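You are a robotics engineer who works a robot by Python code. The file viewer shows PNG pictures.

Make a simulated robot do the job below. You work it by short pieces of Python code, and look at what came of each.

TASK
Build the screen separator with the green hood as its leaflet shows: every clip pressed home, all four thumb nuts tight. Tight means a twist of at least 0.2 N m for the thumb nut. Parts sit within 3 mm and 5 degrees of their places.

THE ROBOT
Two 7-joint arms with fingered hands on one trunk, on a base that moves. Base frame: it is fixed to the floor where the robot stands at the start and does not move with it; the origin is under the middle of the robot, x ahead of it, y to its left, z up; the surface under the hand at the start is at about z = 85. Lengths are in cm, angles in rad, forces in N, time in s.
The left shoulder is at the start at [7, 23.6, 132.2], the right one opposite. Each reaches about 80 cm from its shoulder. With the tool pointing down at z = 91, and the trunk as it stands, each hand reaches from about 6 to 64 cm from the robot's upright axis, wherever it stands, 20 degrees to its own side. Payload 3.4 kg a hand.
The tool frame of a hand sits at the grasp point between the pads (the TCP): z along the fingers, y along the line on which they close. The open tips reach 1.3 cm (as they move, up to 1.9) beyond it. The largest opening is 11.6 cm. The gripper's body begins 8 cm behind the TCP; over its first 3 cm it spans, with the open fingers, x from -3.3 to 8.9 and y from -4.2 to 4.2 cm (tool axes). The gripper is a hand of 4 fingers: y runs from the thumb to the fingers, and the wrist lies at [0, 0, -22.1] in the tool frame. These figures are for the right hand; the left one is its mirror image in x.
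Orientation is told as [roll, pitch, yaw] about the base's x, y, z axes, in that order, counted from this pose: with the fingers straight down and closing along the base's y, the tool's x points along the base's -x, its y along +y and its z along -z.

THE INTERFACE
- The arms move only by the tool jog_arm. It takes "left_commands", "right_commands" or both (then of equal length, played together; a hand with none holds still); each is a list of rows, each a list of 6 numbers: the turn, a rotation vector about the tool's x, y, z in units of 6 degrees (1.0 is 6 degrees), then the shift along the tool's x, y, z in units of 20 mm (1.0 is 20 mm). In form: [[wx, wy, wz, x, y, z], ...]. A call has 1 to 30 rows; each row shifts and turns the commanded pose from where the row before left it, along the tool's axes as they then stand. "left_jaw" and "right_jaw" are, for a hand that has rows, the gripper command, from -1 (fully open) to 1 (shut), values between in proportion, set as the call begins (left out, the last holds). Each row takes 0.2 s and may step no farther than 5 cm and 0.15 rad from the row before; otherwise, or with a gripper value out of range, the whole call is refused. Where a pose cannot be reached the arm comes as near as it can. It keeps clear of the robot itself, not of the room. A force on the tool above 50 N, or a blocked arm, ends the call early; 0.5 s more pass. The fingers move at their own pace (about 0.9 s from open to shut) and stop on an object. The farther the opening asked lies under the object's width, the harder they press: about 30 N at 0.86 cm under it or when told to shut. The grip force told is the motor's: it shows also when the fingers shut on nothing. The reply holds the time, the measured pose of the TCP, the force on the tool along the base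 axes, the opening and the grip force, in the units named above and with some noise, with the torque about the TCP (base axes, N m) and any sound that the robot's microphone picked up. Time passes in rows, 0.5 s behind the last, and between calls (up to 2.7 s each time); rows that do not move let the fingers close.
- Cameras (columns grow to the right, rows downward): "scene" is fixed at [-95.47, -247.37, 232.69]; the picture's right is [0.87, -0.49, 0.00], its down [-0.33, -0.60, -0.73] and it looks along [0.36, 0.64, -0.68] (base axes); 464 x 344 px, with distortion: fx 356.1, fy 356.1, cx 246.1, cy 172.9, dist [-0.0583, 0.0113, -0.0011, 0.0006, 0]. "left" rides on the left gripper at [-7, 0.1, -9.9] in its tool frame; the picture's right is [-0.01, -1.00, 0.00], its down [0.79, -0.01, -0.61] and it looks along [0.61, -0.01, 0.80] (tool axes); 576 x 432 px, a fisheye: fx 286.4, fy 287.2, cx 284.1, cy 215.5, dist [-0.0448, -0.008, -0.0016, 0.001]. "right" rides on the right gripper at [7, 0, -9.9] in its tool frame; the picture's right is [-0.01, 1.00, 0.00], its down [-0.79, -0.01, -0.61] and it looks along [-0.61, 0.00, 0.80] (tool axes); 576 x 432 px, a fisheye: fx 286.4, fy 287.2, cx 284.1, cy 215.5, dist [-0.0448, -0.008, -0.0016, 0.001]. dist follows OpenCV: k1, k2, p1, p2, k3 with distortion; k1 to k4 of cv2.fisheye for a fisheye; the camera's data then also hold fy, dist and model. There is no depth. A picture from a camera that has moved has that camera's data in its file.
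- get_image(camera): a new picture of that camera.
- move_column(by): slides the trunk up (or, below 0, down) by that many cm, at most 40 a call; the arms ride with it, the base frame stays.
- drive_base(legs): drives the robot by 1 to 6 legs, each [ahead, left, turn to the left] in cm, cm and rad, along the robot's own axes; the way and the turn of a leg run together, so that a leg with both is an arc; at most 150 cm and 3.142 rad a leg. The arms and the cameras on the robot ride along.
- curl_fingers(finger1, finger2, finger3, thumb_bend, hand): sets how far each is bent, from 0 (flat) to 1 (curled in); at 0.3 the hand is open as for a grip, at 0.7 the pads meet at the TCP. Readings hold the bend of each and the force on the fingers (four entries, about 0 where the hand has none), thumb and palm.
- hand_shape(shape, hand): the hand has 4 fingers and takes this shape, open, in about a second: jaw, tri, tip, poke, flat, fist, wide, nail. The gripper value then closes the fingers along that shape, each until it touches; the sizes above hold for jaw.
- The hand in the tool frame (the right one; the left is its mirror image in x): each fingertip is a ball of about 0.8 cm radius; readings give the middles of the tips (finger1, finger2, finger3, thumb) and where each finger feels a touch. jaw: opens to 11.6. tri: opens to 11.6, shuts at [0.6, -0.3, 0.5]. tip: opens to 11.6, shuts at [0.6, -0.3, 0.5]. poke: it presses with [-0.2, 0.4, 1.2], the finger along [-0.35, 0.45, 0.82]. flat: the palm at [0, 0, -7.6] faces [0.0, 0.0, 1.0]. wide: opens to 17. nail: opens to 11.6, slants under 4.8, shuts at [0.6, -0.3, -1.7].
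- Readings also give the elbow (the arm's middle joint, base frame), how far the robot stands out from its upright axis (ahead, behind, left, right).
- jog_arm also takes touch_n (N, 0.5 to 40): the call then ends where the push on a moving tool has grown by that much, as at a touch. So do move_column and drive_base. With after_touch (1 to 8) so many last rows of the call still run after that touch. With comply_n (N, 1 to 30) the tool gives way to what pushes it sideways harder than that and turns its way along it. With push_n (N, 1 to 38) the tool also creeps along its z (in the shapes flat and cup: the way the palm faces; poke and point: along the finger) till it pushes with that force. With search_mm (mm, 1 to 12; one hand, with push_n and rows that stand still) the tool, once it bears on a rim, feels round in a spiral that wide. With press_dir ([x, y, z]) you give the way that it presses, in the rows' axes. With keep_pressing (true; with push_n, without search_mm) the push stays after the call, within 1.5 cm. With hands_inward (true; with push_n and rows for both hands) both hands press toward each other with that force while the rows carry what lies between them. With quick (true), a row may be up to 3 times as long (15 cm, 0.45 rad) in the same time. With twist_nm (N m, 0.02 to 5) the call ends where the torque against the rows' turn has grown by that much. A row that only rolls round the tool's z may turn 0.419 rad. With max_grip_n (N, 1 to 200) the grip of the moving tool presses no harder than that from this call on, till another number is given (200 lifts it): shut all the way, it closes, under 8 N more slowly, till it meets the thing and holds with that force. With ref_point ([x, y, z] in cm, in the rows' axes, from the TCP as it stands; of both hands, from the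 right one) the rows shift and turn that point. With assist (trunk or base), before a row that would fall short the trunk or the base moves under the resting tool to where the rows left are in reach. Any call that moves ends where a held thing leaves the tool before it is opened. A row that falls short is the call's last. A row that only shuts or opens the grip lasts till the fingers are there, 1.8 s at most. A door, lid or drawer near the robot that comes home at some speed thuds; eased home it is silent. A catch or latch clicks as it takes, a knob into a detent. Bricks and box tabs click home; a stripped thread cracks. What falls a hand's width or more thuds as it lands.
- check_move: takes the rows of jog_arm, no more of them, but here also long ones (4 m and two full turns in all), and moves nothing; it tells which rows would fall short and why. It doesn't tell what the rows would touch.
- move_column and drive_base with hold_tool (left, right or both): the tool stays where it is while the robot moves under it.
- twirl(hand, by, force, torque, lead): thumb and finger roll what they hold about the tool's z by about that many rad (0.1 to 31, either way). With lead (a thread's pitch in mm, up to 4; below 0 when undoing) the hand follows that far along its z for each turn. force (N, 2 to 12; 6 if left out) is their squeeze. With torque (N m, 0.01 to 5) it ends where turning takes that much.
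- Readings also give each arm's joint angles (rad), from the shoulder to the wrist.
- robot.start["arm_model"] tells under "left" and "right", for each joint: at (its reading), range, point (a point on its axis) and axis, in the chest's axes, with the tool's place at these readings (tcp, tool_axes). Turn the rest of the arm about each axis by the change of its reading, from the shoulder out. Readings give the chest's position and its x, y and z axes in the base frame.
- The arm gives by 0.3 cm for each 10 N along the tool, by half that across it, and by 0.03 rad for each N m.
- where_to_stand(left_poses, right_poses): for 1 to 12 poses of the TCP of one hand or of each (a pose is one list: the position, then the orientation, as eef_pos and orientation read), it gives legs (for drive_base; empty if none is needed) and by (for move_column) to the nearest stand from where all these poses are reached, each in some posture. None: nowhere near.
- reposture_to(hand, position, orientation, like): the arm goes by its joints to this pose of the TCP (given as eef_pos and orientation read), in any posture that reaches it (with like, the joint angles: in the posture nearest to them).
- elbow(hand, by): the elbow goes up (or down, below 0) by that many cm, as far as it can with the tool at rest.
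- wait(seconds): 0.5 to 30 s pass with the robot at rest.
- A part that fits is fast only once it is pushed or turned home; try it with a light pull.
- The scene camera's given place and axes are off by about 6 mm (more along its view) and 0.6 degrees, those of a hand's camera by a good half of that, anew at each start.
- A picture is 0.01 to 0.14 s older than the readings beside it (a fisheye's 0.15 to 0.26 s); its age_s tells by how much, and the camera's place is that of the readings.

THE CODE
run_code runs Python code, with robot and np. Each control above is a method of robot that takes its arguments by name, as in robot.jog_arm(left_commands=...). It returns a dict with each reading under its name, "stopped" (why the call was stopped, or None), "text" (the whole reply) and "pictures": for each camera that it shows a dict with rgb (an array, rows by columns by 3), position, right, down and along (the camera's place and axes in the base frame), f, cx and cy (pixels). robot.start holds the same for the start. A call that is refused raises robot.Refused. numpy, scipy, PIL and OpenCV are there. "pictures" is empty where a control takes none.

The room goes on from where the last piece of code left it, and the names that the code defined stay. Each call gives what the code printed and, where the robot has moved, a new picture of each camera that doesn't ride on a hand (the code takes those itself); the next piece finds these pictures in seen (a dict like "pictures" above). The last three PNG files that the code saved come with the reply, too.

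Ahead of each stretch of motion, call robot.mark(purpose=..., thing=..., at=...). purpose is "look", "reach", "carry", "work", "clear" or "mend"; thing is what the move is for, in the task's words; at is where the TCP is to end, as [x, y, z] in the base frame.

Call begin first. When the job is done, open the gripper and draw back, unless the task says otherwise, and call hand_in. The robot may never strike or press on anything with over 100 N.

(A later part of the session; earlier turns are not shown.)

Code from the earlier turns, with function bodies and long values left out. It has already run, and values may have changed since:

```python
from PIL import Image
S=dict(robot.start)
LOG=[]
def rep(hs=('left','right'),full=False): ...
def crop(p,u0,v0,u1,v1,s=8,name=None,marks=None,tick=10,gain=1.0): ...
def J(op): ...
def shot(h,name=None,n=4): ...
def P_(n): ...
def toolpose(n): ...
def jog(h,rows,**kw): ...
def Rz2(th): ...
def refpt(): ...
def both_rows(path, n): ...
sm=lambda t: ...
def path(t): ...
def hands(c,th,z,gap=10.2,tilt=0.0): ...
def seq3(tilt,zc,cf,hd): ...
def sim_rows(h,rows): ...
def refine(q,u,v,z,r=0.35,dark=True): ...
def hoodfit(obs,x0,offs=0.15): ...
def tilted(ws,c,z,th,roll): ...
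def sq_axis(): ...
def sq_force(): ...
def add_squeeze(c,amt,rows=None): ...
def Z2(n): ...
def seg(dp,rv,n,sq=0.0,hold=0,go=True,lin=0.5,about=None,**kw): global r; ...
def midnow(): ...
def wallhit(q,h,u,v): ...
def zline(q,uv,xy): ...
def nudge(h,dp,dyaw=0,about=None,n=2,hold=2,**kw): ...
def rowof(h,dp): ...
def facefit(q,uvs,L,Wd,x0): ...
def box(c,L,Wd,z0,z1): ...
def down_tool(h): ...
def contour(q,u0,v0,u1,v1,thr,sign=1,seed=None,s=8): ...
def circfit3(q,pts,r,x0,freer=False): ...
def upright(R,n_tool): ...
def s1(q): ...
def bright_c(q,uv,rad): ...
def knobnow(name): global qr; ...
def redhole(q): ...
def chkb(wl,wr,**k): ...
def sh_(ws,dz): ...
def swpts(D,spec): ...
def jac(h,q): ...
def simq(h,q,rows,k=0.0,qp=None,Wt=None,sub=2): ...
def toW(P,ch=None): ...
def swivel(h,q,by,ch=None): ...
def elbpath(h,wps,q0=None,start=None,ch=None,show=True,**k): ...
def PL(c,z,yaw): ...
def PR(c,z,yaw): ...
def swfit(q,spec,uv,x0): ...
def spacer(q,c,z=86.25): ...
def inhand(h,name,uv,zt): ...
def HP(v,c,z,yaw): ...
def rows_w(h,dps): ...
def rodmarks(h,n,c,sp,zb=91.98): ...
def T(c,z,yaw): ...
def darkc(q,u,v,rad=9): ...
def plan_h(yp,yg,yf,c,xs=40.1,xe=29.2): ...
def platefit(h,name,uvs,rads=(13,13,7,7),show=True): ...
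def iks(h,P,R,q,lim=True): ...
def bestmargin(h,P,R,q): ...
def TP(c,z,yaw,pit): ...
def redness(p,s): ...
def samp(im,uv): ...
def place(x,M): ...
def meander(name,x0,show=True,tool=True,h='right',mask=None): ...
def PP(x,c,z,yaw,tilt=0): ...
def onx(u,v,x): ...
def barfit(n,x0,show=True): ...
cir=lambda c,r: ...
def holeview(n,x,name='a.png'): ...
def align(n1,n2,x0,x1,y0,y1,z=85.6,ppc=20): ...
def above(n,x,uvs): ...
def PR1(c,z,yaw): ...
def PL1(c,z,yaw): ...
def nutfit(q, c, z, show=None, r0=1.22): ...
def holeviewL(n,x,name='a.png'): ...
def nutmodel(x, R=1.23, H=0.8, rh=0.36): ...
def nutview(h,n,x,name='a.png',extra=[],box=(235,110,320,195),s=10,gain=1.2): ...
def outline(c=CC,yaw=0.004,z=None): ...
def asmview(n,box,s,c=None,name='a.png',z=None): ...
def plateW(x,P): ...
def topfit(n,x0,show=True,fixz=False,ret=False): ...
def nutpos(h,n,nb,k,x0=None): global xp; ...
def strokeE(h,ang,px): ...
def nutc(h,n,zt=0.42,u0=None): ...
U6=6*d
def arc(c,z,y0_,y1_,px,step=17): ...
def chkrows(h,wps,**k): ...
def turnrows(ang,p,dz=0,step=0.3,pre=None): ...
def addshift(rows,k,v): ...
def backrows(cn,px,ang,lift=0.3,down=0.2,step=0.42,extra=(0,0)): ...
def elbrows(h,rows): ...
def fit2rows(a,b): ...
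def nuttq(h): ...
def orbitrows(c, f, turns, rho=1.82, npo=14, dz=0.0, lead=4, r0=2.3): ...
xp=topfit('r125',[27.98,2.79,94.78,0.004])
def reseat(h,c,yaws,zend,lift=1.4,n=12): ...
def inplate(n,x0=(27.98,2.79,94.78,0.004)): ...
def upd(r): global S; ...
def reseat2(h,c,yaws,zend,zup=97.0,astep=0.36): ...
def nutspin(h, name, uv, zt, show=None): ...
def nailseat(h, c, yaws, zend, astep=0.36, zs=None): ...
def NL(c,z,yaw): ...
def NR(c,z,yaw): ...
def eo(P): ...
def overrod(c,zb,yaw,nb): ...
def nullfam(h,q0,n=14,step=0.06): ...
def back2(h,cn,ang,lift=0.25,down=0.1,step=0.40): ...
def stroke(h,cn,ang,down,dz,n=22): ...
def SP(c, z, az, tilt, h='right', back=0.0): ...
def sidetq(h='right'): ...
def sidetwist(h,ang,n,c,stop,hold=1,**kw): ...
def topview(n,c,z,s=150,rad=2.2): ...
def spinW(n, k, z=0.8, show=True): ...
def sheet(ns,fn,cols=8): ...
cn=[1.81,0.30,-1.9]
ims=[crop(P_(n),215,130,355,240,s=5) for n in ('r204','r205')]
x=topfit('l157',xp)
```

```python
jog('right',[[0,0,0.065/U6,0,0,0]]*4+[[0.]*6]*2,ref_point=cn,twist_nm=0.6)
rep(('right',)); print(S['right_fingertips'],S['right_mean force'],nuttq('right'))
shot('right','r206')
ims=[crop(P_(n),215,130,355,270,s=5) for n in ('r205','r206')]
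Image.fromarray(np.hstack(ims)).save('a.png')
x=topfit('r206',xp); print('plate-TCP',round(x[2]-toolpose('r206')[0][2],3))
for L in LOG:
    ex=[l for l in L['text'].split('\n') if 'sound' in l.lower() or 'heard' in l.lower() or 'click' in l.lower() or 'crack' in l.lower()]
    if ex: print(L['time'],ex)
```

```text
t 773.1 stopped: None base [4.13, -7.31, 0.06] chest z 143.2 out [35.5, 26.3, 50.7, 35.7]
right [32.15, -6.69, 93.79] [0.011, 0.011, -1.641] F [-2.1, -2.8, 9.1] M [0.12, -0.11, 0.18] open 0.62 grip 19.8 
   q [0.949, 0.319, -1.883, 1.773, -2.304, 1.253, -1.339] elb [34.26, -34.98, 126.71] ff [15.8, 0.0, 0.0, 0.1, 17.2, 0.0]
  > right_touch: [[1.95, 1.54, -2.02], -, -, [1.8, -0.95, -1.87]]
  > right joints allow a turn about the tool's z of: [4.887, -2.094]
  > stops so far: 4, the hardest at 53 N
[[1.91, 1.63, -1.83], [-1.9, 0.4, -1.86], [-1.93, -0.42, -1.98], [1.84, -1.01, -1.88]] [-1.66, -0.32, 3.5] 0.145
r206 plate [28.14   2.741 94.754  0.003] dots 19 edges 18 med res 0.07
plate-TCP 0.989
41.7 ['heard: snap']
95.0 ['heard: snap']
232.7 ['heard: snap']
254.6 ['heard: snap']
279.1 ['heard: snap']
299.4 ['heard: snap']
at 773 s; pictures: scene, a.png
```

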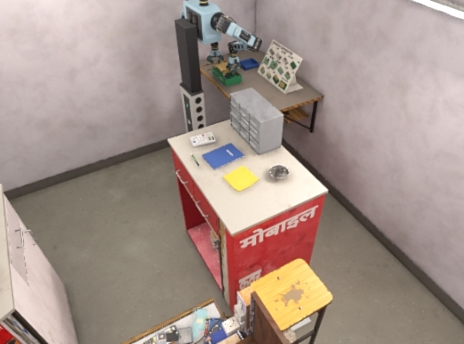

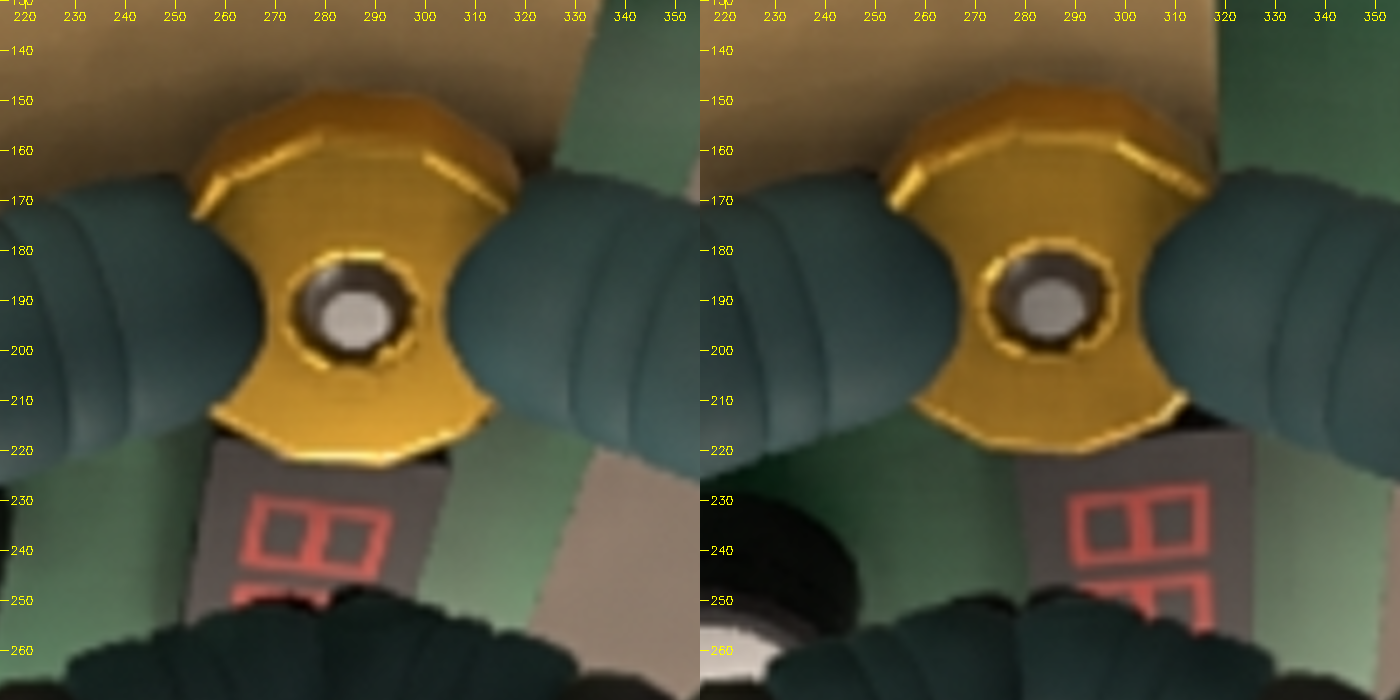

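```python
jog('right',[[0,0,0.04/U6,0,0,-0.13/2]]*2+[[0,0,0.04/U6,0,0,0]]*3+[[0.]*6]*2,ref_point=cn,twist_nm=0.6)
rep(('right',)); print(S['right_fingertips'],S['right_mean force'],nuttq('right'))
shot('right','r207')
ims=[crop(P_(n),215,130,355,240,s=5) for n in ('r206','r207')]
Image.fromarray(np.hstack(ims)).save('a.png')
x=topfit('r207',xp); print('plate-TCP',round(x[2]-toolpose('r207')[0][2],3))
ims=[crop(P_(n),215,115,345,235,s=4,gain=1.4) for n in ('r171','r137','l149')]
Image.fromarray(np.hstack(ims)).save('b.png')
```

```text
t 774.8 stopped: None base [4.13, -7.31, 0.06] chest z 143.19 out [35.3, 26.3, 50.7, 35.7]
right [31.71, -6.56, 93.79] [0.01, 0.01, -1.84] F [-1.9, 0.2, -1.5] M [-0.06, -0.02, 0.24] open 0.53 grip 20.1 
   q [0.913, 0.323, -1.848, 1.778, -2.33, 1.288, -1.152] elb [33.5, -35.23, 126.12] ff [17.3, 0.1, 0.0, 0.0, 19.6, 0.1]
  > right_touch: [[1.85, 1.42, -1.87], -, -, [1.92, -0.86, -1.87]]
  > right joints allow a turn about the tool's z of: [4.712, -2.269]
  > stops so far: 4, the hardest at 53 N
[[1.91, 1.63, -1.83], [-1.89, 0.36, -1.92], [-1.93, -0.42, -1.98], [1.8, -1.1, -1.92]] [-2.1, 0.11, -0.55] 0.205
r207 plate [28.119  2.74  94.763 -0.003] dots 27 edges 18 med res 0.07
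plate-TCP 0.947
at 775 s; pictures: scene, a.png, b.png
```

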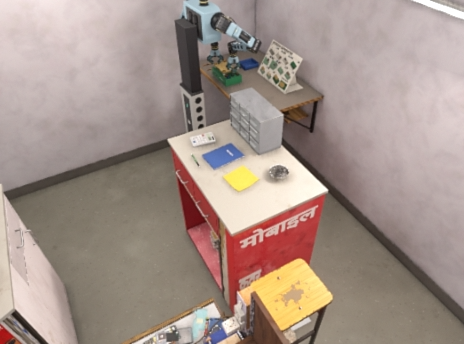

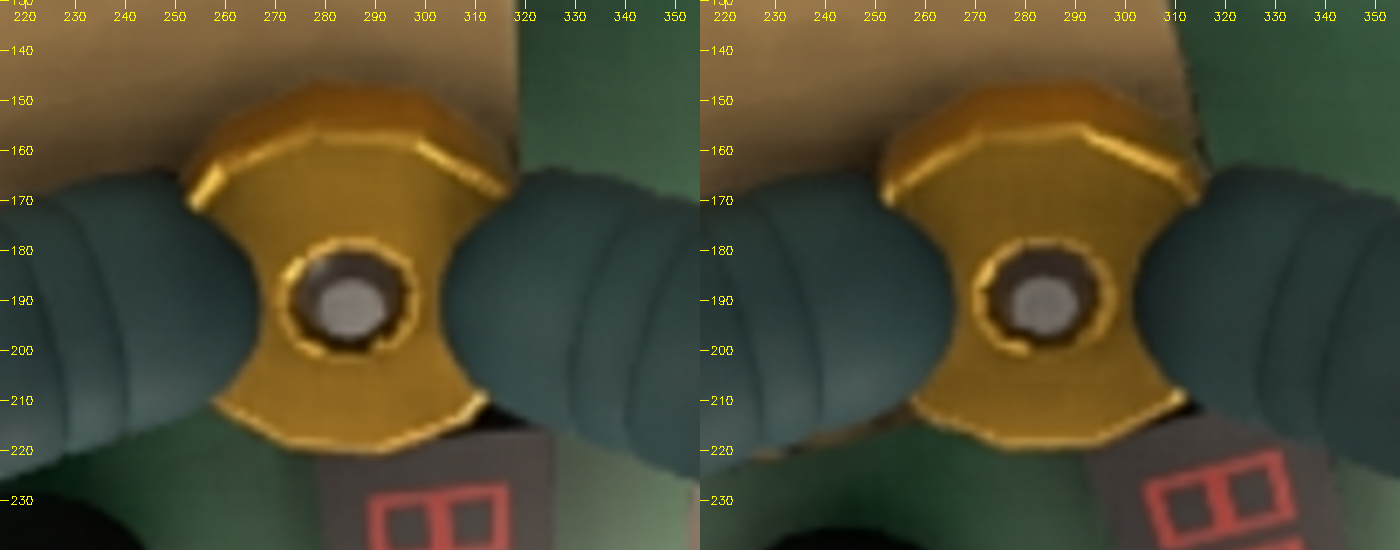

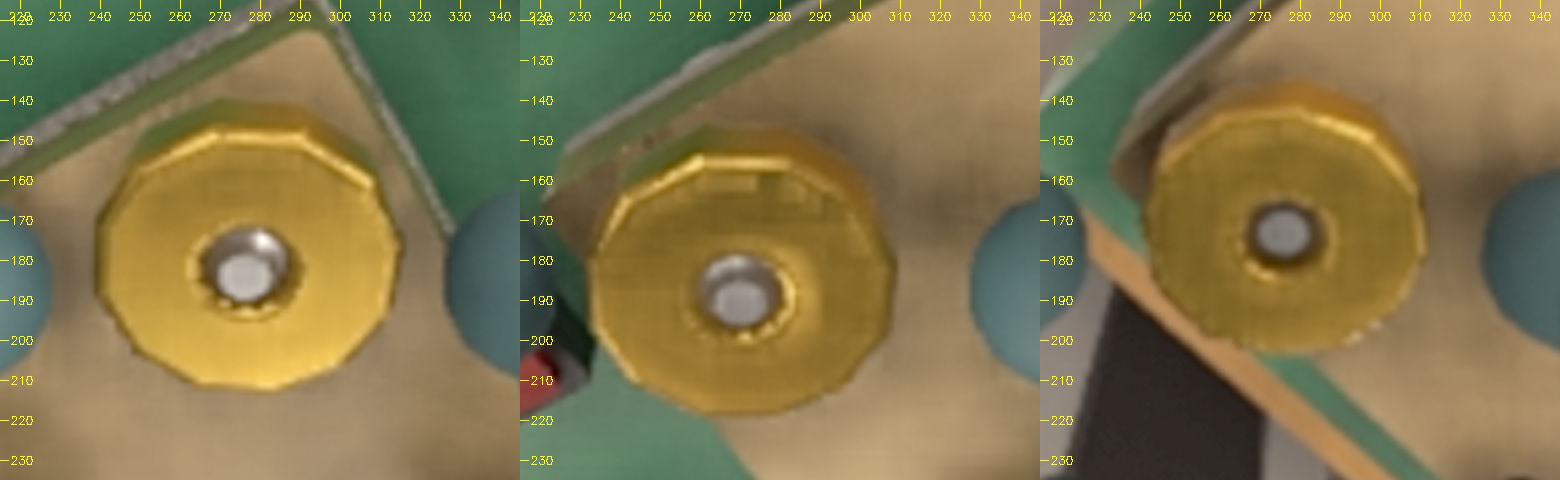

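```python
cn=[1.84,0.26,-1.9]
jog('right',[[0.]*6]*2+[[0,0,0.07/U6,0,0,0]]*4+[[0.]*6]*2,ref_point=cn,twist_nm=0.45,right_jaw=1,max_grip_n=30)
rep(('right',)); print(S['right_fingertips'],S['right_mean force'],nuttq('right'))
shot('right','r208')
ims=[crop(P_(n),215,130,355,240,s=5) for n in ('r207','r208')]
Image.fromarray(np.hstack(ims)).save('a.png')
x=topfit('r208',xp); print('plate-TCP',round(x[2]-toolpose('r208')[0][2],3))
```

```text
t 777.4 stopped: None base [4.12, -7.32, 0.06] chest z 143.15 out [34.3, 26.3, 50.7, 35.6]
right [31.24, -6.02, 94.28] [0.009, 0.018, -2.129] F [-1.1, 1.8, 12.2] M [0.12, -0.13, 0.01] open 0.0 grip 4.5 
   q [0.859, 0.332, -1.792, 1.798, -2.372, 1.333, -0.88] elb [32.71, -35.74, 125.34] ff [0.0, 0.0, 0.1, 0.0, 0.0, 0.0]
  > right joints allow a turn about the tool's z of: [4.363, -2.618]
  > stops so far: 4, the hardest at 53 N
[[1.94, 0.83, -2.28], [-1.93, 0.57, -1.56], [-1.85, -0.43, -1.8], [1.92, -0.36, -2.22]] [0.01, 3.7, 9.24] -0.025
r208 plate [28.078  2.815 94.848  0.002] dots 39 edges 28 med res 0.06
plate-TCP 0.489
at 777 s; pictures: scene, a.png
```

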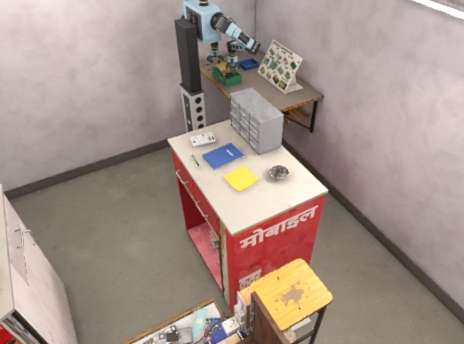

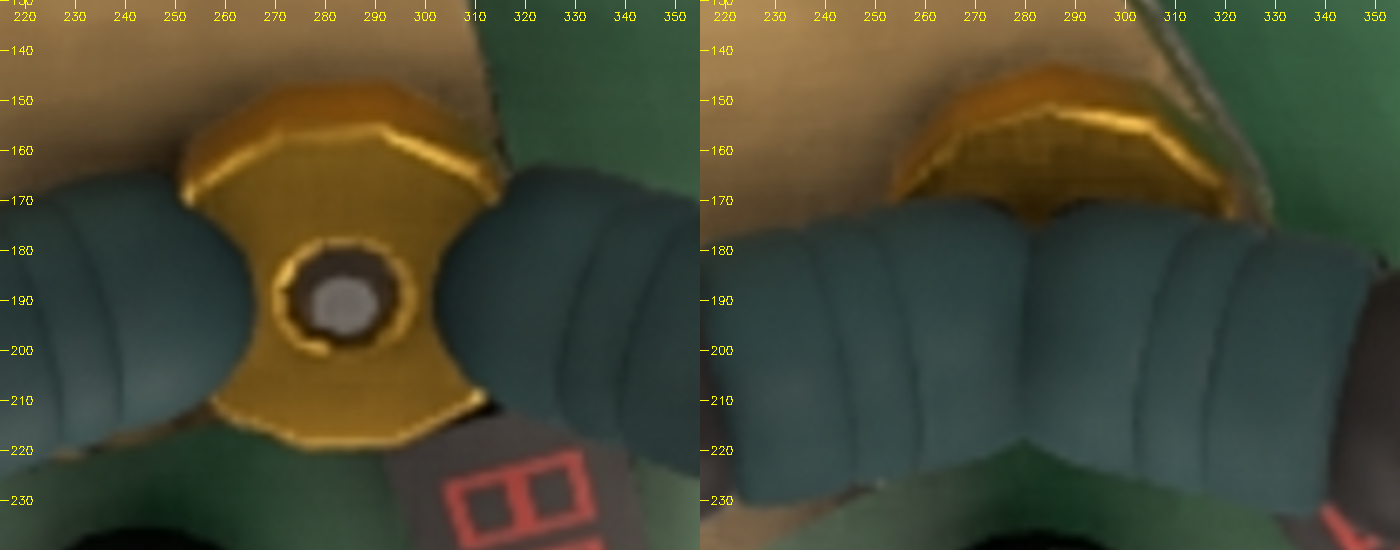

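```python
robot.mark(purpose='mend',thing='thumb nut',at=[32.9,-6.65,93.9])
px=1.82
rows=[[0,0,0,0,0,-0.55/2],[0,0,0,(1.84-px)/2,0.27/2,0]]+turnrows(-0.864,[px,0],step=0.22)+[[0,0,0,0,0,0.42/2]]+[[0.]*6]*3
jog('right',rows,right_jaw=J(2.8),max_grip_n=10,quick=True)
shot('right','r209'); crop(P_('r209'),170,110,390,270,s=5,name='a.png')
x=topfit('r209',xp); print('plate-TCP',round(x[2]-toolpose('r209')[0][2],3)); rep(('right',)); print(S['right_fingertips'],S['right_mean force'],nuttq('right'))
ims=[crop(P_(n),235,135,325,225,s=4,tick=10) for n in ('r139','r141','r142')]; ims2=[crop(P_(n),235,135,325,225,s=4,tick=10) for n in ('l124','l125','l126')]
Image.fromarray(np.vstack([np.hstack(ims),np.hstack(ims2)])).save('b.png')
```

```text
r209 plate [28.021  2.822 94.751  0.005] dots 7 edges 30 med res 0.47
plate-TCP 0.688
t 779.8 stopped: None base [4.13, -7.31, 0.06] chest z 143.26 out [36.9, 26.3, 50.7, 35.2]
right [33.04, -6.43, 94.06] [0.014, 0.006, -1.266] F [-0.1, -0.3, -0.2] M [-0.01, -0.01, -0.02] open 2.75 grip 0.1 
   q [1.038, 0.293, -1.95, 1.761, -2.232, 1.201, -1.691] elb [35.39, -34.48, 128.71] ff [0.0, 0.0, 0.0, 0.1, 0.0, 0.0]
  > right joints allow a turn about the tool's z of: [5.236, -1.571]
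  > stops so far: 4, the hardest at 53 N
[[1.96, 2.19, -1.74], [-1.89, 2.15, -1.71], [-1.91, -2.27, -1.65], [1.9, -2.21, -1.76]] [0.45, 0.31, 0.04] -0.023
at 780 s; pictures: scene, a.png, b.png
```

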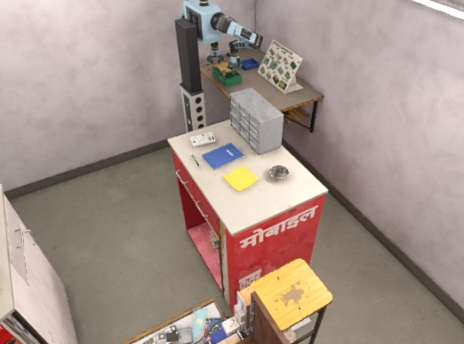

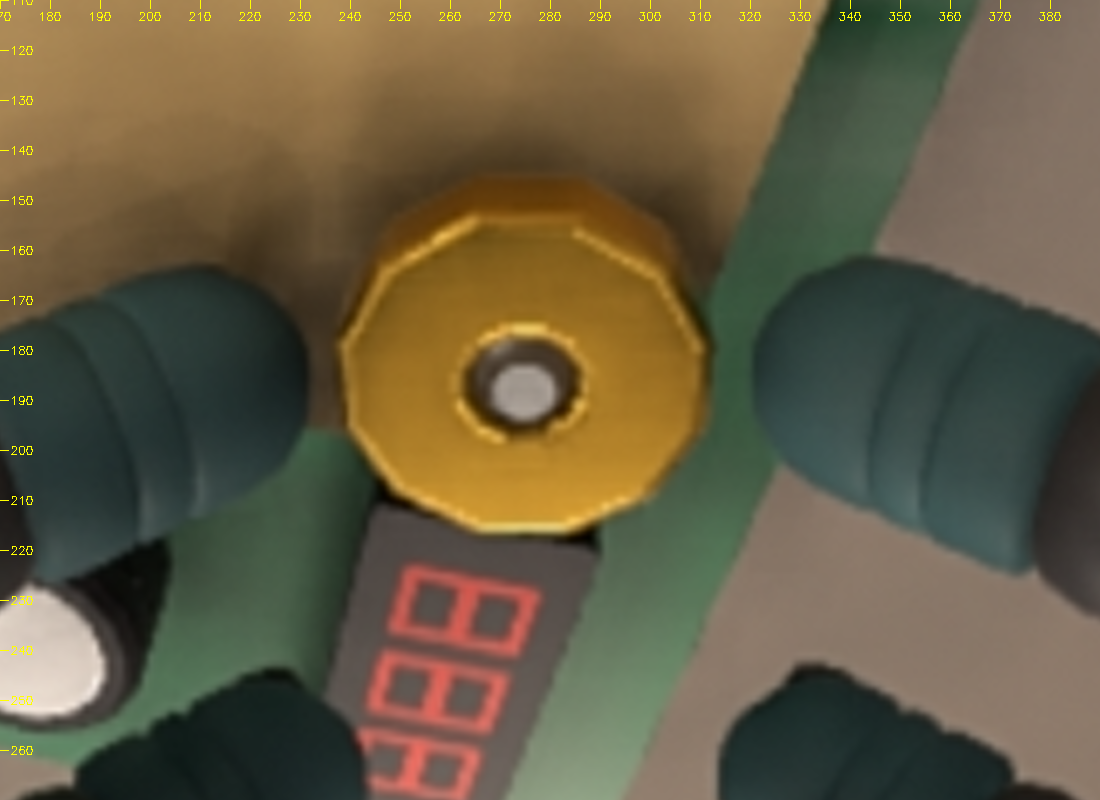

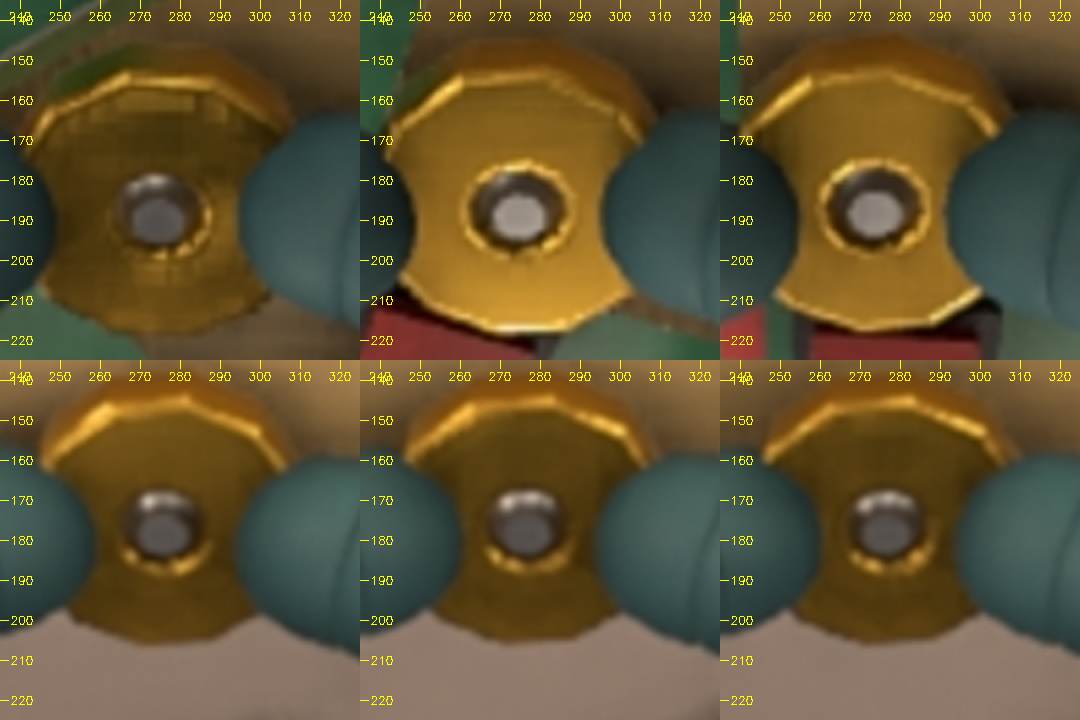

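```python
robot.mark(purpose='work',thing='thumb nut',at=[33.0,-6.5,93.7])
jog('right',[[0,0,0,-0.02/2,-0.02/2,0.2/2],[0,0,0,0,0,0.09/2]])
print(S['right_force'],S['right_eef_pos'])
jog('right',[[0.]*6,[0,0,0,0,0,0.08/2],[0,0,0,0,0,0.08/2]]+[[0.]*6]*2,right_jaw=1,max_grip_n=10)
rep(('right',)); print(S['right_fingertips'],S['right_mean force'],nuttq('right'))
shot('right','r210')
jog('right',[[0.]*6]*3,right_jaw=1,max_grip_n=19)
shot('right','r211')
ims=[crop(P_(n),215,130,355,240,s=5) for n in ('r210','r211')]
Image.fromarray(np.hstack(ims)).save('a.png')
x=topfit('r211',xp); print('plate-TCP',round(x[2]-toolpose('r211')[0][2],3)); rep(('right',)); print(S['right_fingertips'],S['right_mean force'],nuttq('right'))
```

```text
[-2.4, -1.1, 4.9] [33.03, -6.58, 93.83]
t 782.3 stopped: None base [4.14, -7.31, 0.06] chest z 143.37 out [36.8, 26.3, 50.9, 34.7]
right [32.92, -6.03, 93.77] [0.013, 0.008, -1.267] F [-2.8, 11.5, 8.9] M [0.17, 0.11, -0.25] open 0.96 grip 10.2 
   q [1.031, 0.283, -1.95, 1.744, -2.236, 1.192, -1.693] elb [35.08, -34.44, 128.29] ff [6.8, 0.0, 0.0, 0.1, 5.0, 0.0]
  > right_touch: [[1.83, 0.89, -1.88], -, -, [1.8, -1.2, -1.87]]
  > right joints allow a turn about the tool's z of: [5.236, -1.571]
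  > stops so far: 4, the hardest at 53 N
[[1.85, 1.1, -1.92], [-1.84, 0.49, -2.0], [-1.94, -0.54, -1.97], [1.81, -1.48, -1.85]] [-2.21, 7.41, 4.68] -0.237
r211 plate [28.103  2.852 94.714  0.003] dots 10 edges 29 med res 0.13
plate-TCP 1.021
t 783.2 stopped: None base [4.13, -7.3, 0.06] chest z 143.22 out [36.8, 26.3, 50.9, 34.5]
right [33.1, -5.95, 93.7] [0.015, 0.005, -1.268] F [-2.5, 14.3, 2.2] M [-0.24, -0.05, -0.05] open 0.74 grip 19.2 
   q [1.03, 0.281, -1.95, 1.742, -2.234, 1.194, -1.693] elb [35.08, -34.44, 128.29] ff [0.0, 0.0, 0.0, 0.1, 0.1, 0.1]
  > right joints allow a turn about the tool's z of: [5.236, -1.571]
  > stops so far: 4, the hardest at 53 N
[[1.88, 0.95, -1.89], [-1.87, 0.41, -1.85], [-1.94, -0.42, -2.0], [1.88, -1.28, -1.99]] [-2.58, 10.95, 2.38] -0.016
at 783 s; pictures: scene, a.png
```

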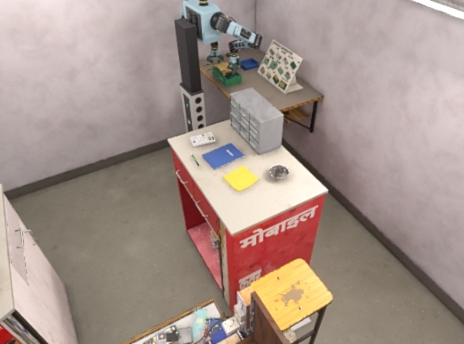

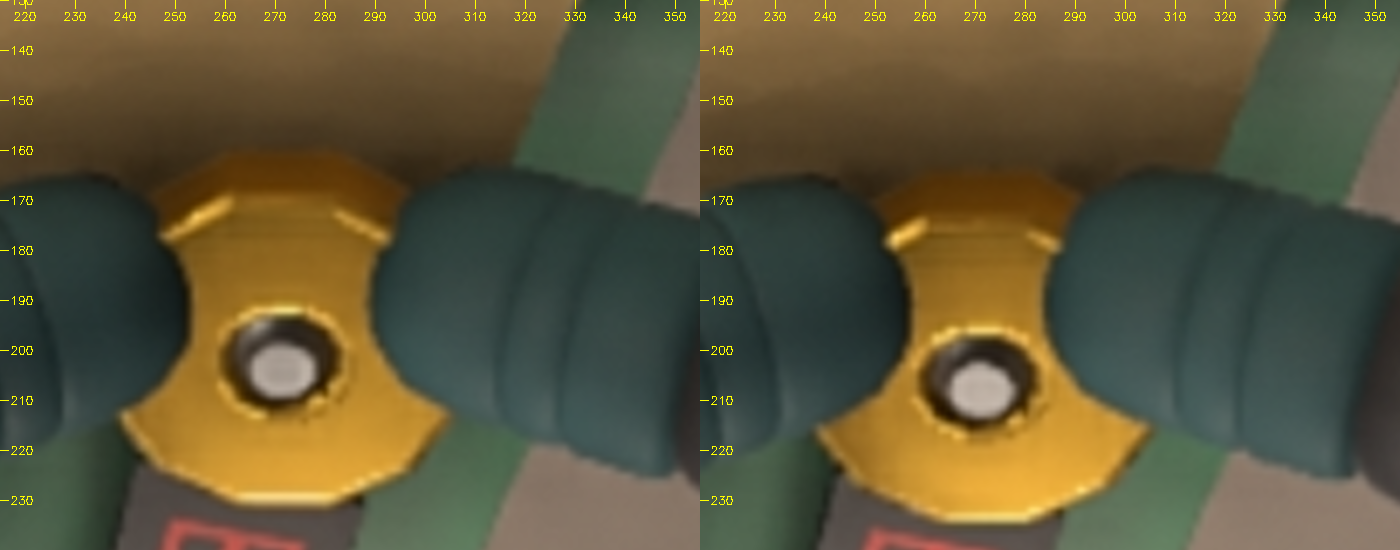

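```python
print(inhand('right','r199',(280.5,184),-1.67).round(2),inhand('right','r209',(275,186),-1.52).round(2),inhand('right','r190',(276.5,185.5),-1.62).round(2),inhand('right','r137',(270.5,189),-1.7).round(2))
robot.mark(purpose='mend',thing='thumb nut',at=[33.05,-6.6,93.85])
jog('right',[[0,0,0,-0.12/2,0,-0.2/2]]+[[0.]*6]*4,right_jaw=J(2.7),max_grip_n=10)
shot('right','r212'); crop(P_('r212'),170,110,390,270,s=5,name='a.png')
x=topfit('r212',xp); dzp=x[2]-toolpose('r212')[0][2]; print('plate-TCP',round(dzp,3)); rep(('right',)); print(S['right_fingertips'],S['right_mean force'],nuttq('right'))
```

```text
[ 1.89  0.16 -1.67] [ 1.72 -0.02 -1.52] [ 1.8   0.03 -1.62] [ 1.72 -0.16 -1.7 ]
r212 plate [28.037  2.841 94.763  0.009] dots 6 edges 30 med res 0.46
plate-TCP 0.889
t 784.5 stopped: None base [4.13, -7.33, 0.058] chest z 143.27 out [36.8, 26.3, 50.7, 35.3]
right [32.98, -6.53, 93.87] [0.012, 0.009, -1.263] F [-0.8, -0.9, 1.7] M [0.02, 0.06, -0.01] open 2.79 grip 0.0 
   q [1.035, 0.295, -1.951, 1.754, -2.232, 1.194, -1.698] elb [35.23, -34.47, 128.71] ff [0.1, 0.0, 0.0, 0.0, 0.0, 0.0]
  > right joints allow a turn about the tool's z of: [5.236, -1.571]
  > stops so far: 4, the hardest at 53 N
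[[1.87, 2.25, -1.79], [-1.89, 2.16, -1.71], [-1.83, -2.1, -1.77], [1.84, -2.22, -1.78]] [-1.0, 2.28, 3.38] -0.029
at 784 s; pictures: scene, a.png
```

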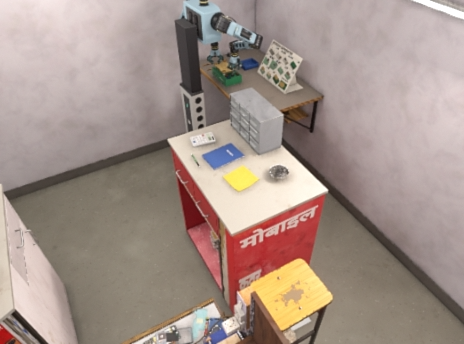

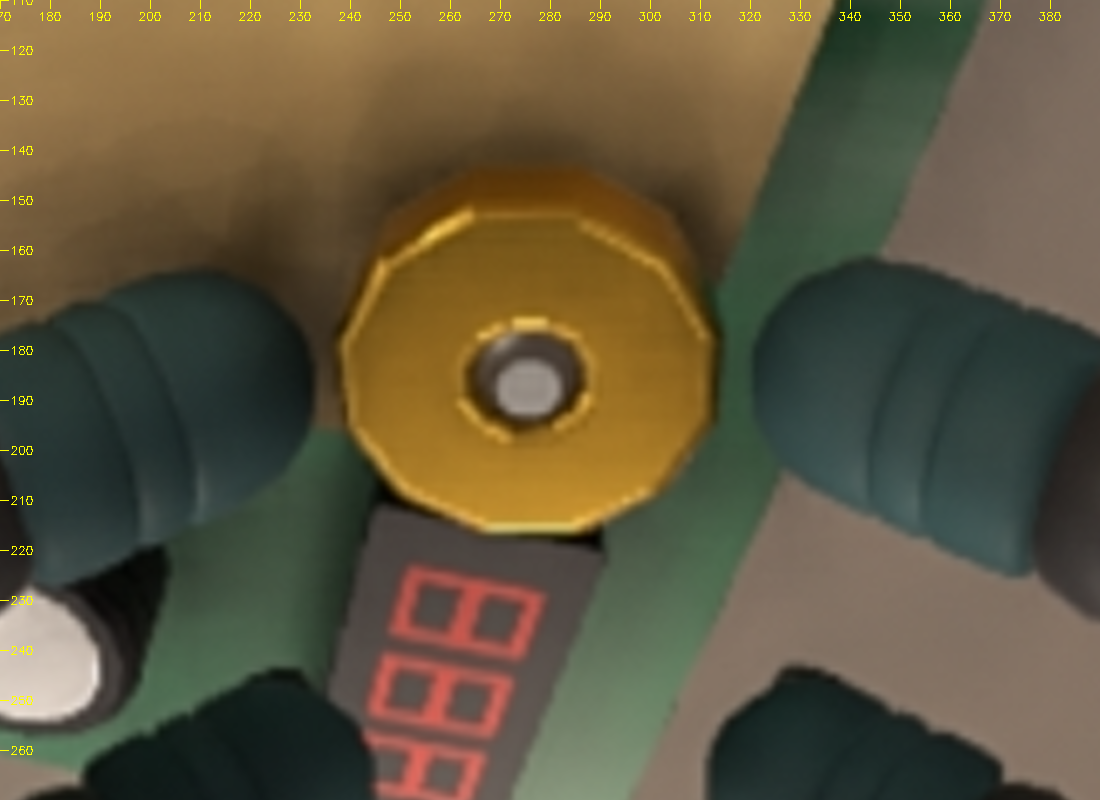

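```python
print(inhand('right','r212',(275.7,185),-1.72).round(2))
robot.mark(purpose='work',thing='thumb nut',at=[33.0,-6.55,93.7])
jog('right',[[0,0,0,0,0,0.05/2],[0,0,0,0,0,0.08/2],[0,0,0,0,0,0.08/2]]+[[0.]*6]*3,right_jaw=1,max_grip_n=10)
rep(('right',)); print(S['right_fingertips'],S['right_mean force'],nuttq('right'))
shot('right','r213'); crop(P_('r213'),170,110,390,270,s=5,name='a.png')
x=topfit('r213',xp); print('plate-TCP',round(x[2]-toolpose('r213')[0][2],3))
```

```text
[ 1.88  0.01 -1.72]
t 786.5 stopped: None base [4.13, -7.31, 0.06] chest z 143.14 out [36.8, 26.3, 50.9, 34.8]
right [33.05, -6.22, 93.86] [0.013, 0.005, -1.266] F [-3.4, 11.7, 8.3] M [0.51, 0.12, 0.01] open 0.87 grip 10.4 
   q [1.031, 0.286, -1.951, 1.747, -2.236, 1.194, -1.693] elb [35.38, -34.37, 128.39] ff [6.5, 0.0, 0.1, 0.0, 5.7, 0.0]
  > right_touch: [[1.83, 1.09, -1.88], -, -, [1.8, -1.24, -1.95]]
  > right joints allow a turn about the tool's z of: [5.236, -1.571]
  > stops so far: 4, the hardest at 53 N
[[1.98, 1.33, -1.88], [-1.9, 0.46, -1.87], [-1.87, -0.46, -1.92], [1.94, -1.31, -1.93]] [-2.08, 6.77, 3.26] 0.014
r213 plate [28.085  2.802 94.79   0.002] dots 10 edges 29 med res 0.24
plate-TCP 0.962
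at 787 s; pictures: scene, a.png
```

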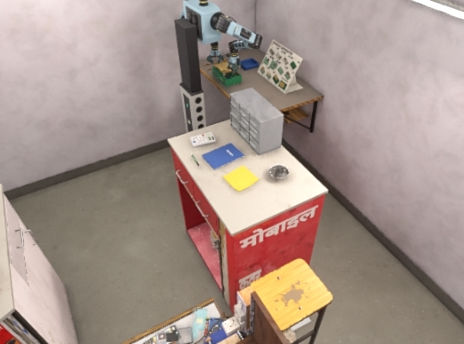

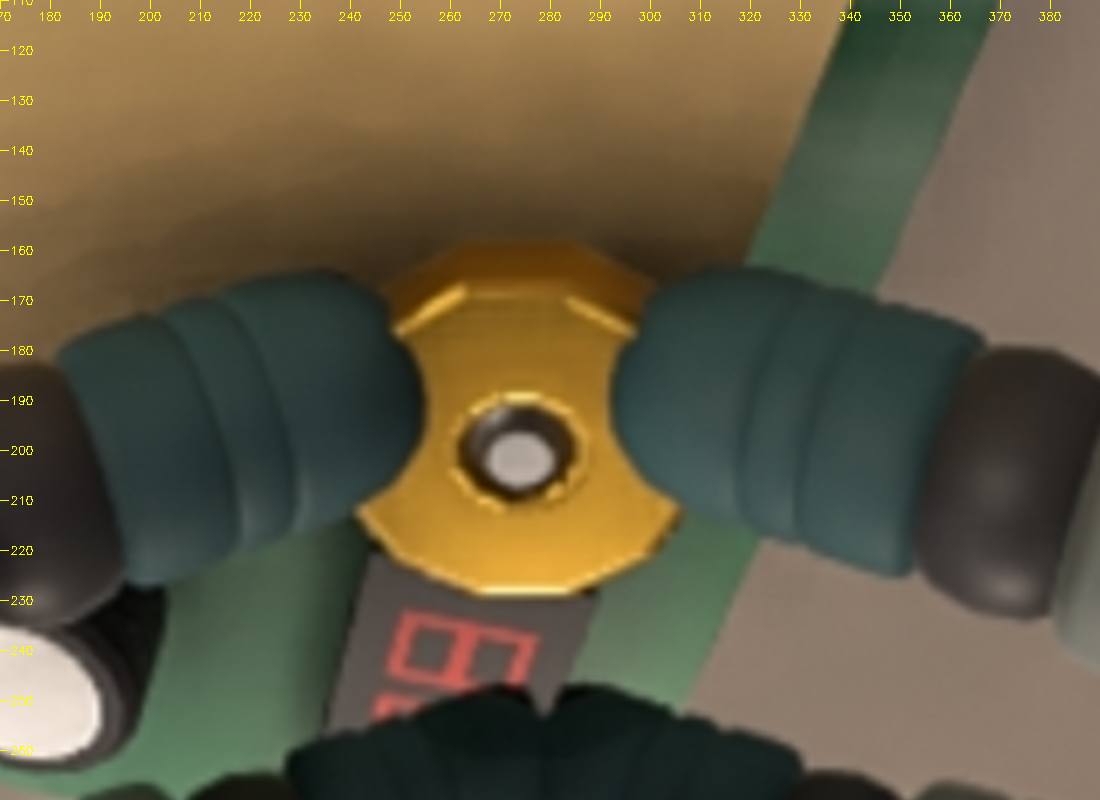

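```python
robot.mark(purpose='mend',thing='thumb nut',at=[33.45,-6.35,93.9])
px=1.88
rows=[[0,0,0,0,0,-0.3/2],[0.]*6]+turnrows(-0.29,[px,0],step=0.12)+[[0.]*6]*3
jog('right',rows,right_jaw=J(2.65),max_grip_n=10)
shot('right','r214'); crop(P_('r214'),170,110,390,270,s=5,name='a.png')
x=topfit('r214',xp); dzp=x[2]-toolpose('r214')[0][2]; print('plate-TCP',round(dzp,3)); rep(('right',)); print(S['right_fingertips'],S['right_mean force'],nuttq('right'))
for L in LOG:
    if L['time'] in (550.0,) or 549<L['time']<557: print(L['time'],'r',L['right_force'],L['right_moment'],L['right_mean force'])
    if 574<L['time']<579: print(L['time'],'l',L['left_force'],L['left_moment'],L['left_mean force'])
```

```text
r214 plate [28.052  2.664 94.766  0.005] dots 3 edges 32 med res 0.31
plate-TCP 0.913
t 789.2 stopped: None base [4.13, -7.31, 0.06] chest z 143.12 out [37.4, 26.3, 50.7, 34.8]
right [33.54, -6.54, 93.8] [0.009, 0.004, -0.977] F [-0.9, -2.4, 3.9] M [0.08, 0.12, 0.08] open 2.7 grip 0.1 
   q [1.075, 0.274, -1.981, 1.737, -2.19, 1.166, -1.983] elb [35.84, -33.99, 129.29] ff [0.0, 0.1, 0.0, 0.1, 0.1, 0.1]
  > right joints allow a turn about the tool's z of: [5.585, -1.222]
  > stops so far: 4, the hardest at 53 N
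[[1.96, 2.18, -1.73], [-1.9, 2.13, -1.8], [-1.88, -2.15, -1.72], [1.9, -2.12, -1.82]] [-1.14, -0.85, 4.32] 0.041
550.5 r [0.8, 0.8, -0.1] [-0.03, -0.03, 0.0] [0.52, 0.72, 1.87]
Traceback (most recent call last):
  File "code447", line 8, in <module>
    if L['time'] in (550.0,) or 549<L['time']<557: print(L['time'],'r',L['right_force'],L['right_moment'],L['right_mean force'])
                                                                                                          ~^^^^^^^^^^^^^^^^^^^^
KeyError: 'right_mean force'
at 789 s; pictures: scene, a.png
```

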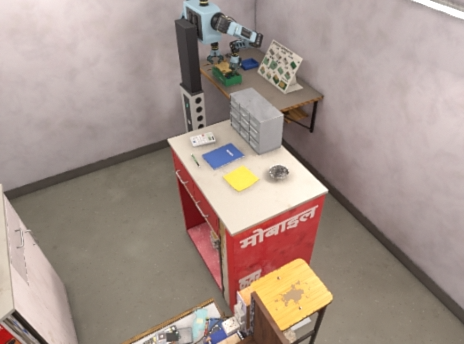

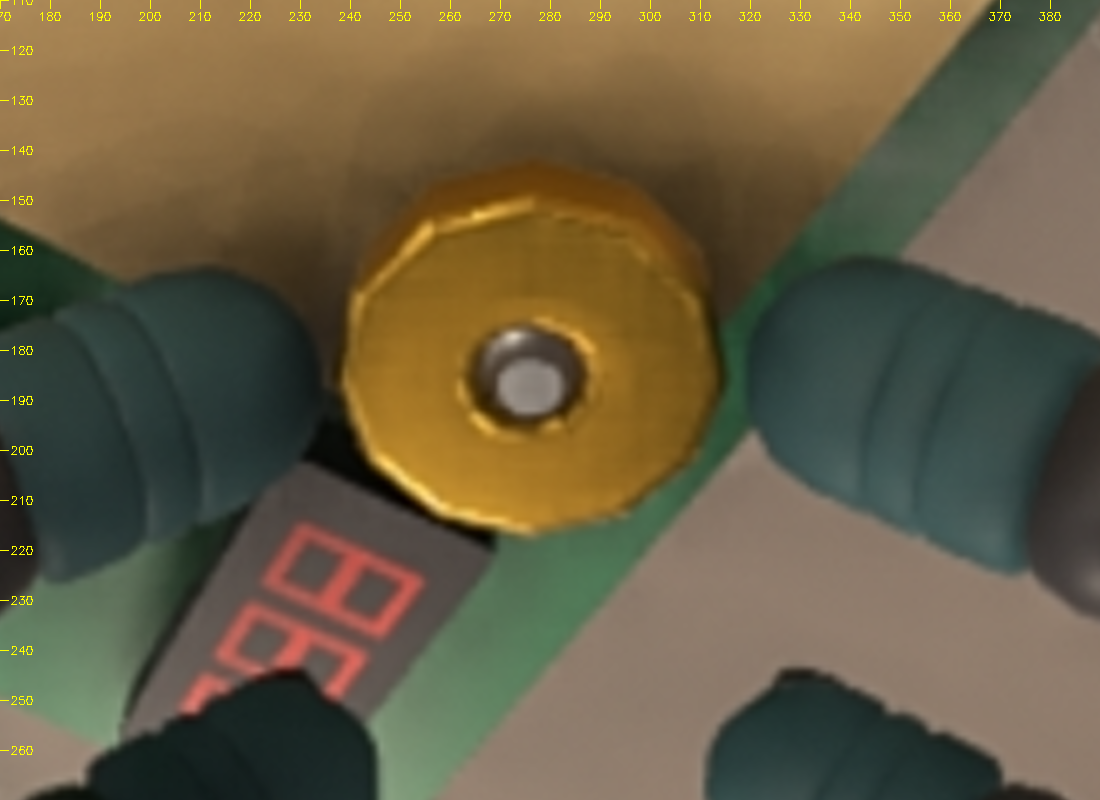

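```python
robot.mark(purpose='work',thing='thumb nut',at=[33.5,-6.5,93.82])
jog('right',[[0,0,0,0,0,-0.09/2]]); print(S['right_force'],S['right_eef_pos'])
jog('right',[[0.]*6]*5,right_jaw=1,max_grip_n=10)
rep(('right',)); print(S['right_fingertips'],S['right_mean force'],nuttq('right'))
shot('right','r215'); crop(P_('r215'),170,110,390,270,s=5,name='a.png')
x=topfit('r215',xp); print('plate-TCP',round(x[2]-toolpose('r215')[0][2],3))
for L in LOG:
    if 549<L['time']<557: print(L['time'],'r',L['right_force'],L['right_moment'],L.get('right_mean force'))
    if 574<L['time']<579: print(L['time'],'l',L['left_force'],L['left_moment'],L.get('left_mean force'))
```

```text
[0.3, 0.3, 2.6] [33.42, -6.42, 93.86]
t 791.7 stopped: None base [4.13, -7.31, 0.06] chest z 143.11 out [37.4, 26.3, 50.7, 34.8]
right [33.45, -6.41, 93.8] [0.011, 0.002, -0.977] F [-0.6, 0.2, 0.8] M [0.05, 0.01, 0.01] open 0.77 grip 10.3 
   q [1.075, 0.274, -1.983, 1.74, -2.196, 1.166, -1.977] elb [35.84, -33.99, 129.29] ff [4.4, 0.1, 0.0, 0.0, 5.5, 0.1]
  > right_touch: [[1.81, 1.25, -1.8], -, -, [1.98, -1.01, -1.79]]
  > right joints allow a turn about the tool's z of: [5.585, -1.222]
  > stops so far: 4, the hardest at 53 N
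[[1.82, 1.39, -1.77], [-1.98, 0.43, -1.8], [-1.92, -0.4, -1.77], [1.88, -1.41, -1.78]] [-0.83, -0.35, 2.86] 0.003
r215 plate [28.035  2.816 94.616  0.008] dots 3 edges 29 med res 0.26
plate-TCP 0.838
550.5 r [0.8, 0.8, -0.1] [-0.03, -0.03, 0.0] [0.52, 0.72, 1.87]
553.2 r [0.8, 2.2, 1.0] [-0.04, 0.04, 0.03] None
555.7 r [3.7, -0.3, 1.5] [0.0, 0.13, 0.26] None
556.5 r [-0.8, -0.8, 1.4] [0.01, -0.06, -0.02] None
574.8 l [3.5, -0.6, 0.8] [-0.02, 0.08, 0.08] None
577.2 l [4.1, -1.7, 0.5] [0.04, 0.09, 0.31] None
578.3 l [4.6, -3.2, -0.5] [0.07, 0.12, 0.41] None
at 792 s; pictures: scene, a.png
```

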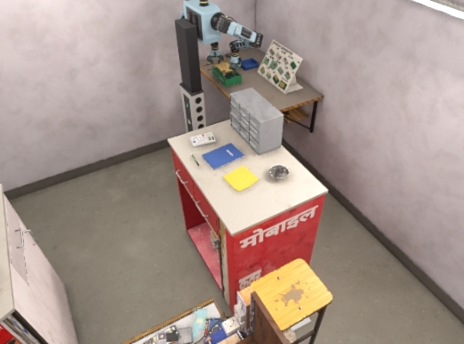

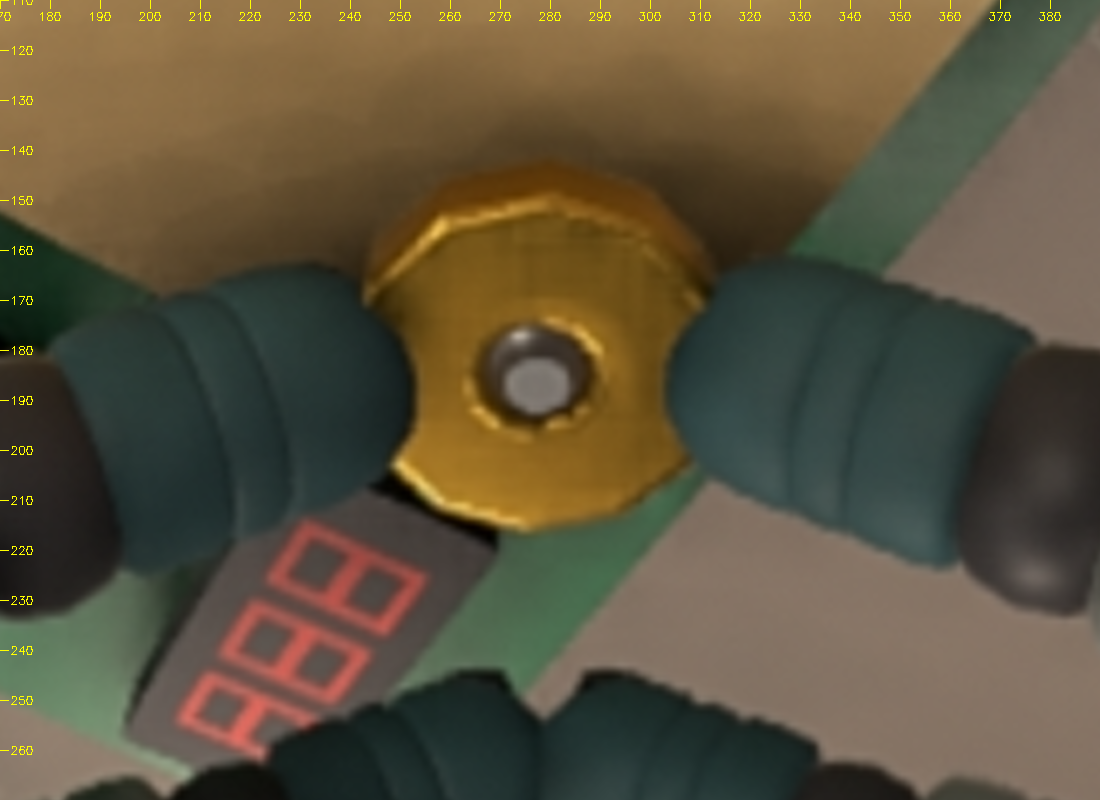

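```python
jog('right',[[0,0,0,0,0,0.08/2]]*2+[[0.]*6]*3,right_jaw=1,max_grip_n=20)
rep(('right',)); print(S['right_fingertips'],S['right_mean force'],nuttq('right'))
shot('right','r216'); crop(P_('r216'),170,110,390,270,s=5,name='a.png')
x=topfit('r216',xp); print('plate-TCP',round(x[2]-toolpose('r216')[0][2],3))
```

```text
t 792.9 stopped: None base [4.13, -7.31, 0.06] chest z 143.12 out [37.4, 26.3, 50.7, 34.8]
right [33.43, -6.41, 93.75] [0.013, 0.004, -0.971] F [-1.7, 0.9, 9.4] M [0.15, 0.12, 0.32] open 0.7 grip 19.7 
   q [1.075, 0.274, -1.984, 1.738, -2.196, 1.162, -1.983] elb [35.84, -33.99, 129.29] ff [15.9, 0.1, 0.0, 0.0, 16.7, 0.0]
  > right_touch: [[1.9, 1.2, -1.84], -, -, [1.94, -1.1, -1.9]]
  > right joints allow a turn about the tool's z of: [5.585, -1.222]
  > stops so far: 4, the hardest at 53 N
[[1.82, 1.39, -1.77], [-1.87, 0.44, -1.92], [-1.91, -0.34, -1.77], [1.9, -1.3, -1.87]] [-1.17, -0.19, 2.24] 0.303
r216 plate [27.885  2.807 94.751  0.012] dots 3 edges 29 med res 0.24
plate-TCP 0.993
at 793 s; pictures: scene, a.png
```

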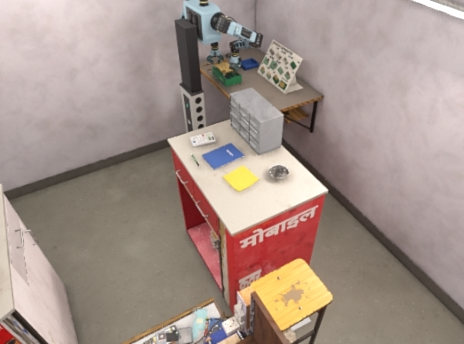

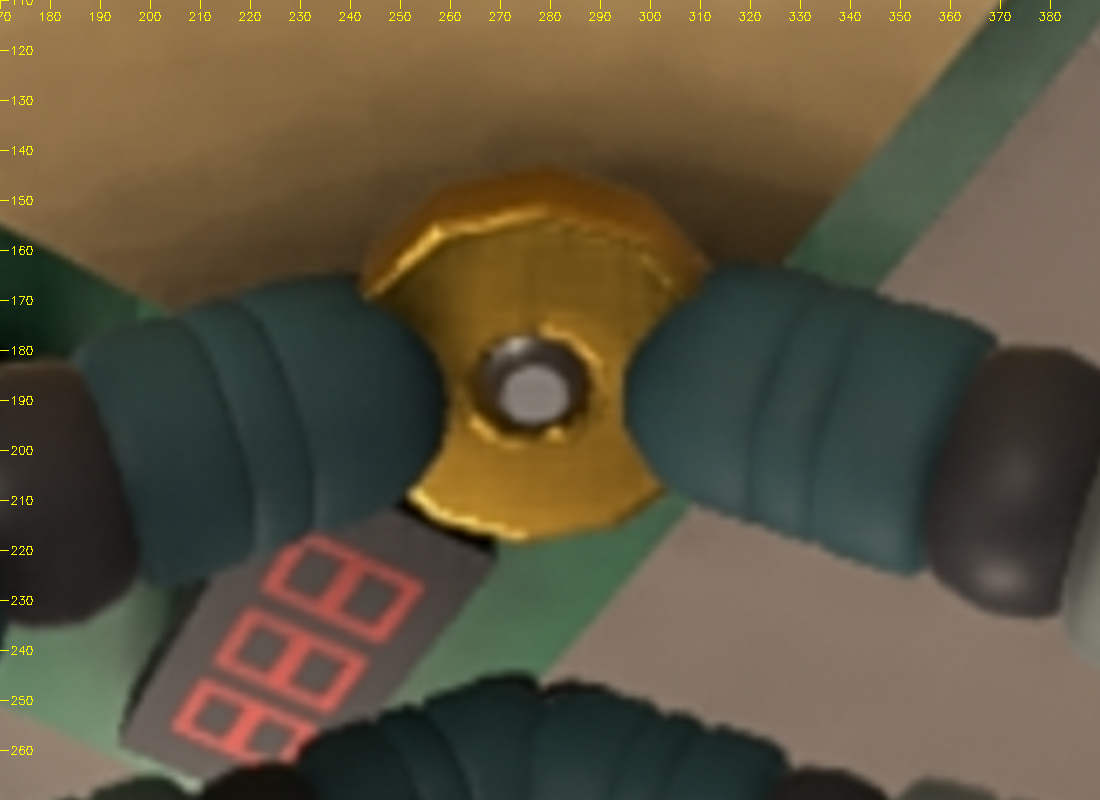

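```python
cn=[1.87,0.04,-1.85]
jog('right',[[0,0,0.05/U6,0,0,0.02/2]]*4+[[0.]*6]*3,ref_point=cn,twist_nm=1.2)
rep(('right',)); print(S['right_fingertips'],S['right_mean force'],nuttq('right'))
shot('right','r217')
ims=[crop(P_(n),205,130,345,240,s=5) for n in ('r216','r217')]
Image.fromarray(np.hstack(ims)).save('a.png')
x=topfit('r217',xp); print('plate-TCP',round(x[2]-toolpose('r217')[0][2],3))
```

```text
t 794.7 stopped: None base [4.13, -7.31, 0.06] chest z 143.11 out [36.9, 26.3, 50.7, 35.2]
right [33.05, -6.44, 93.75] [0.009, 0.009, -1.175] F [-1.0, 0.8, 0.8] M [0.01, 0.02, 0.05] open 0.64 grip 20.2 
   q [1.04, 0.29, -1.953, 1.747, -2.222, 1.189, -1.794] elb [35.51, -34.38, 128.3] ff [16.8, 0.1, 0.0, 0.0, 17.8, 0.1]
  > right_touch: [[1.86, 1.17, -1.85], -, -, [1.9, -1.13, -1.91]]
  > right joints allow a turn about the tool's z of: [5.411, -1.571]
  > stops so far: 4, the hardest at 53 N
[[1.9, 1.42, -1.87], [-1.87, 0.44, -1.92], [-1.94, -0.3, -1.8], [1.9, -1.3, -1.87]] [-0.77, -1.38, 4.13] 0.039
r217 plate [28.06   2.929 94.713  0.002] dots 6 edges 30 med res 0.5
plate-TCP 1.001
at 795 s; pictures: scene, a.png
```

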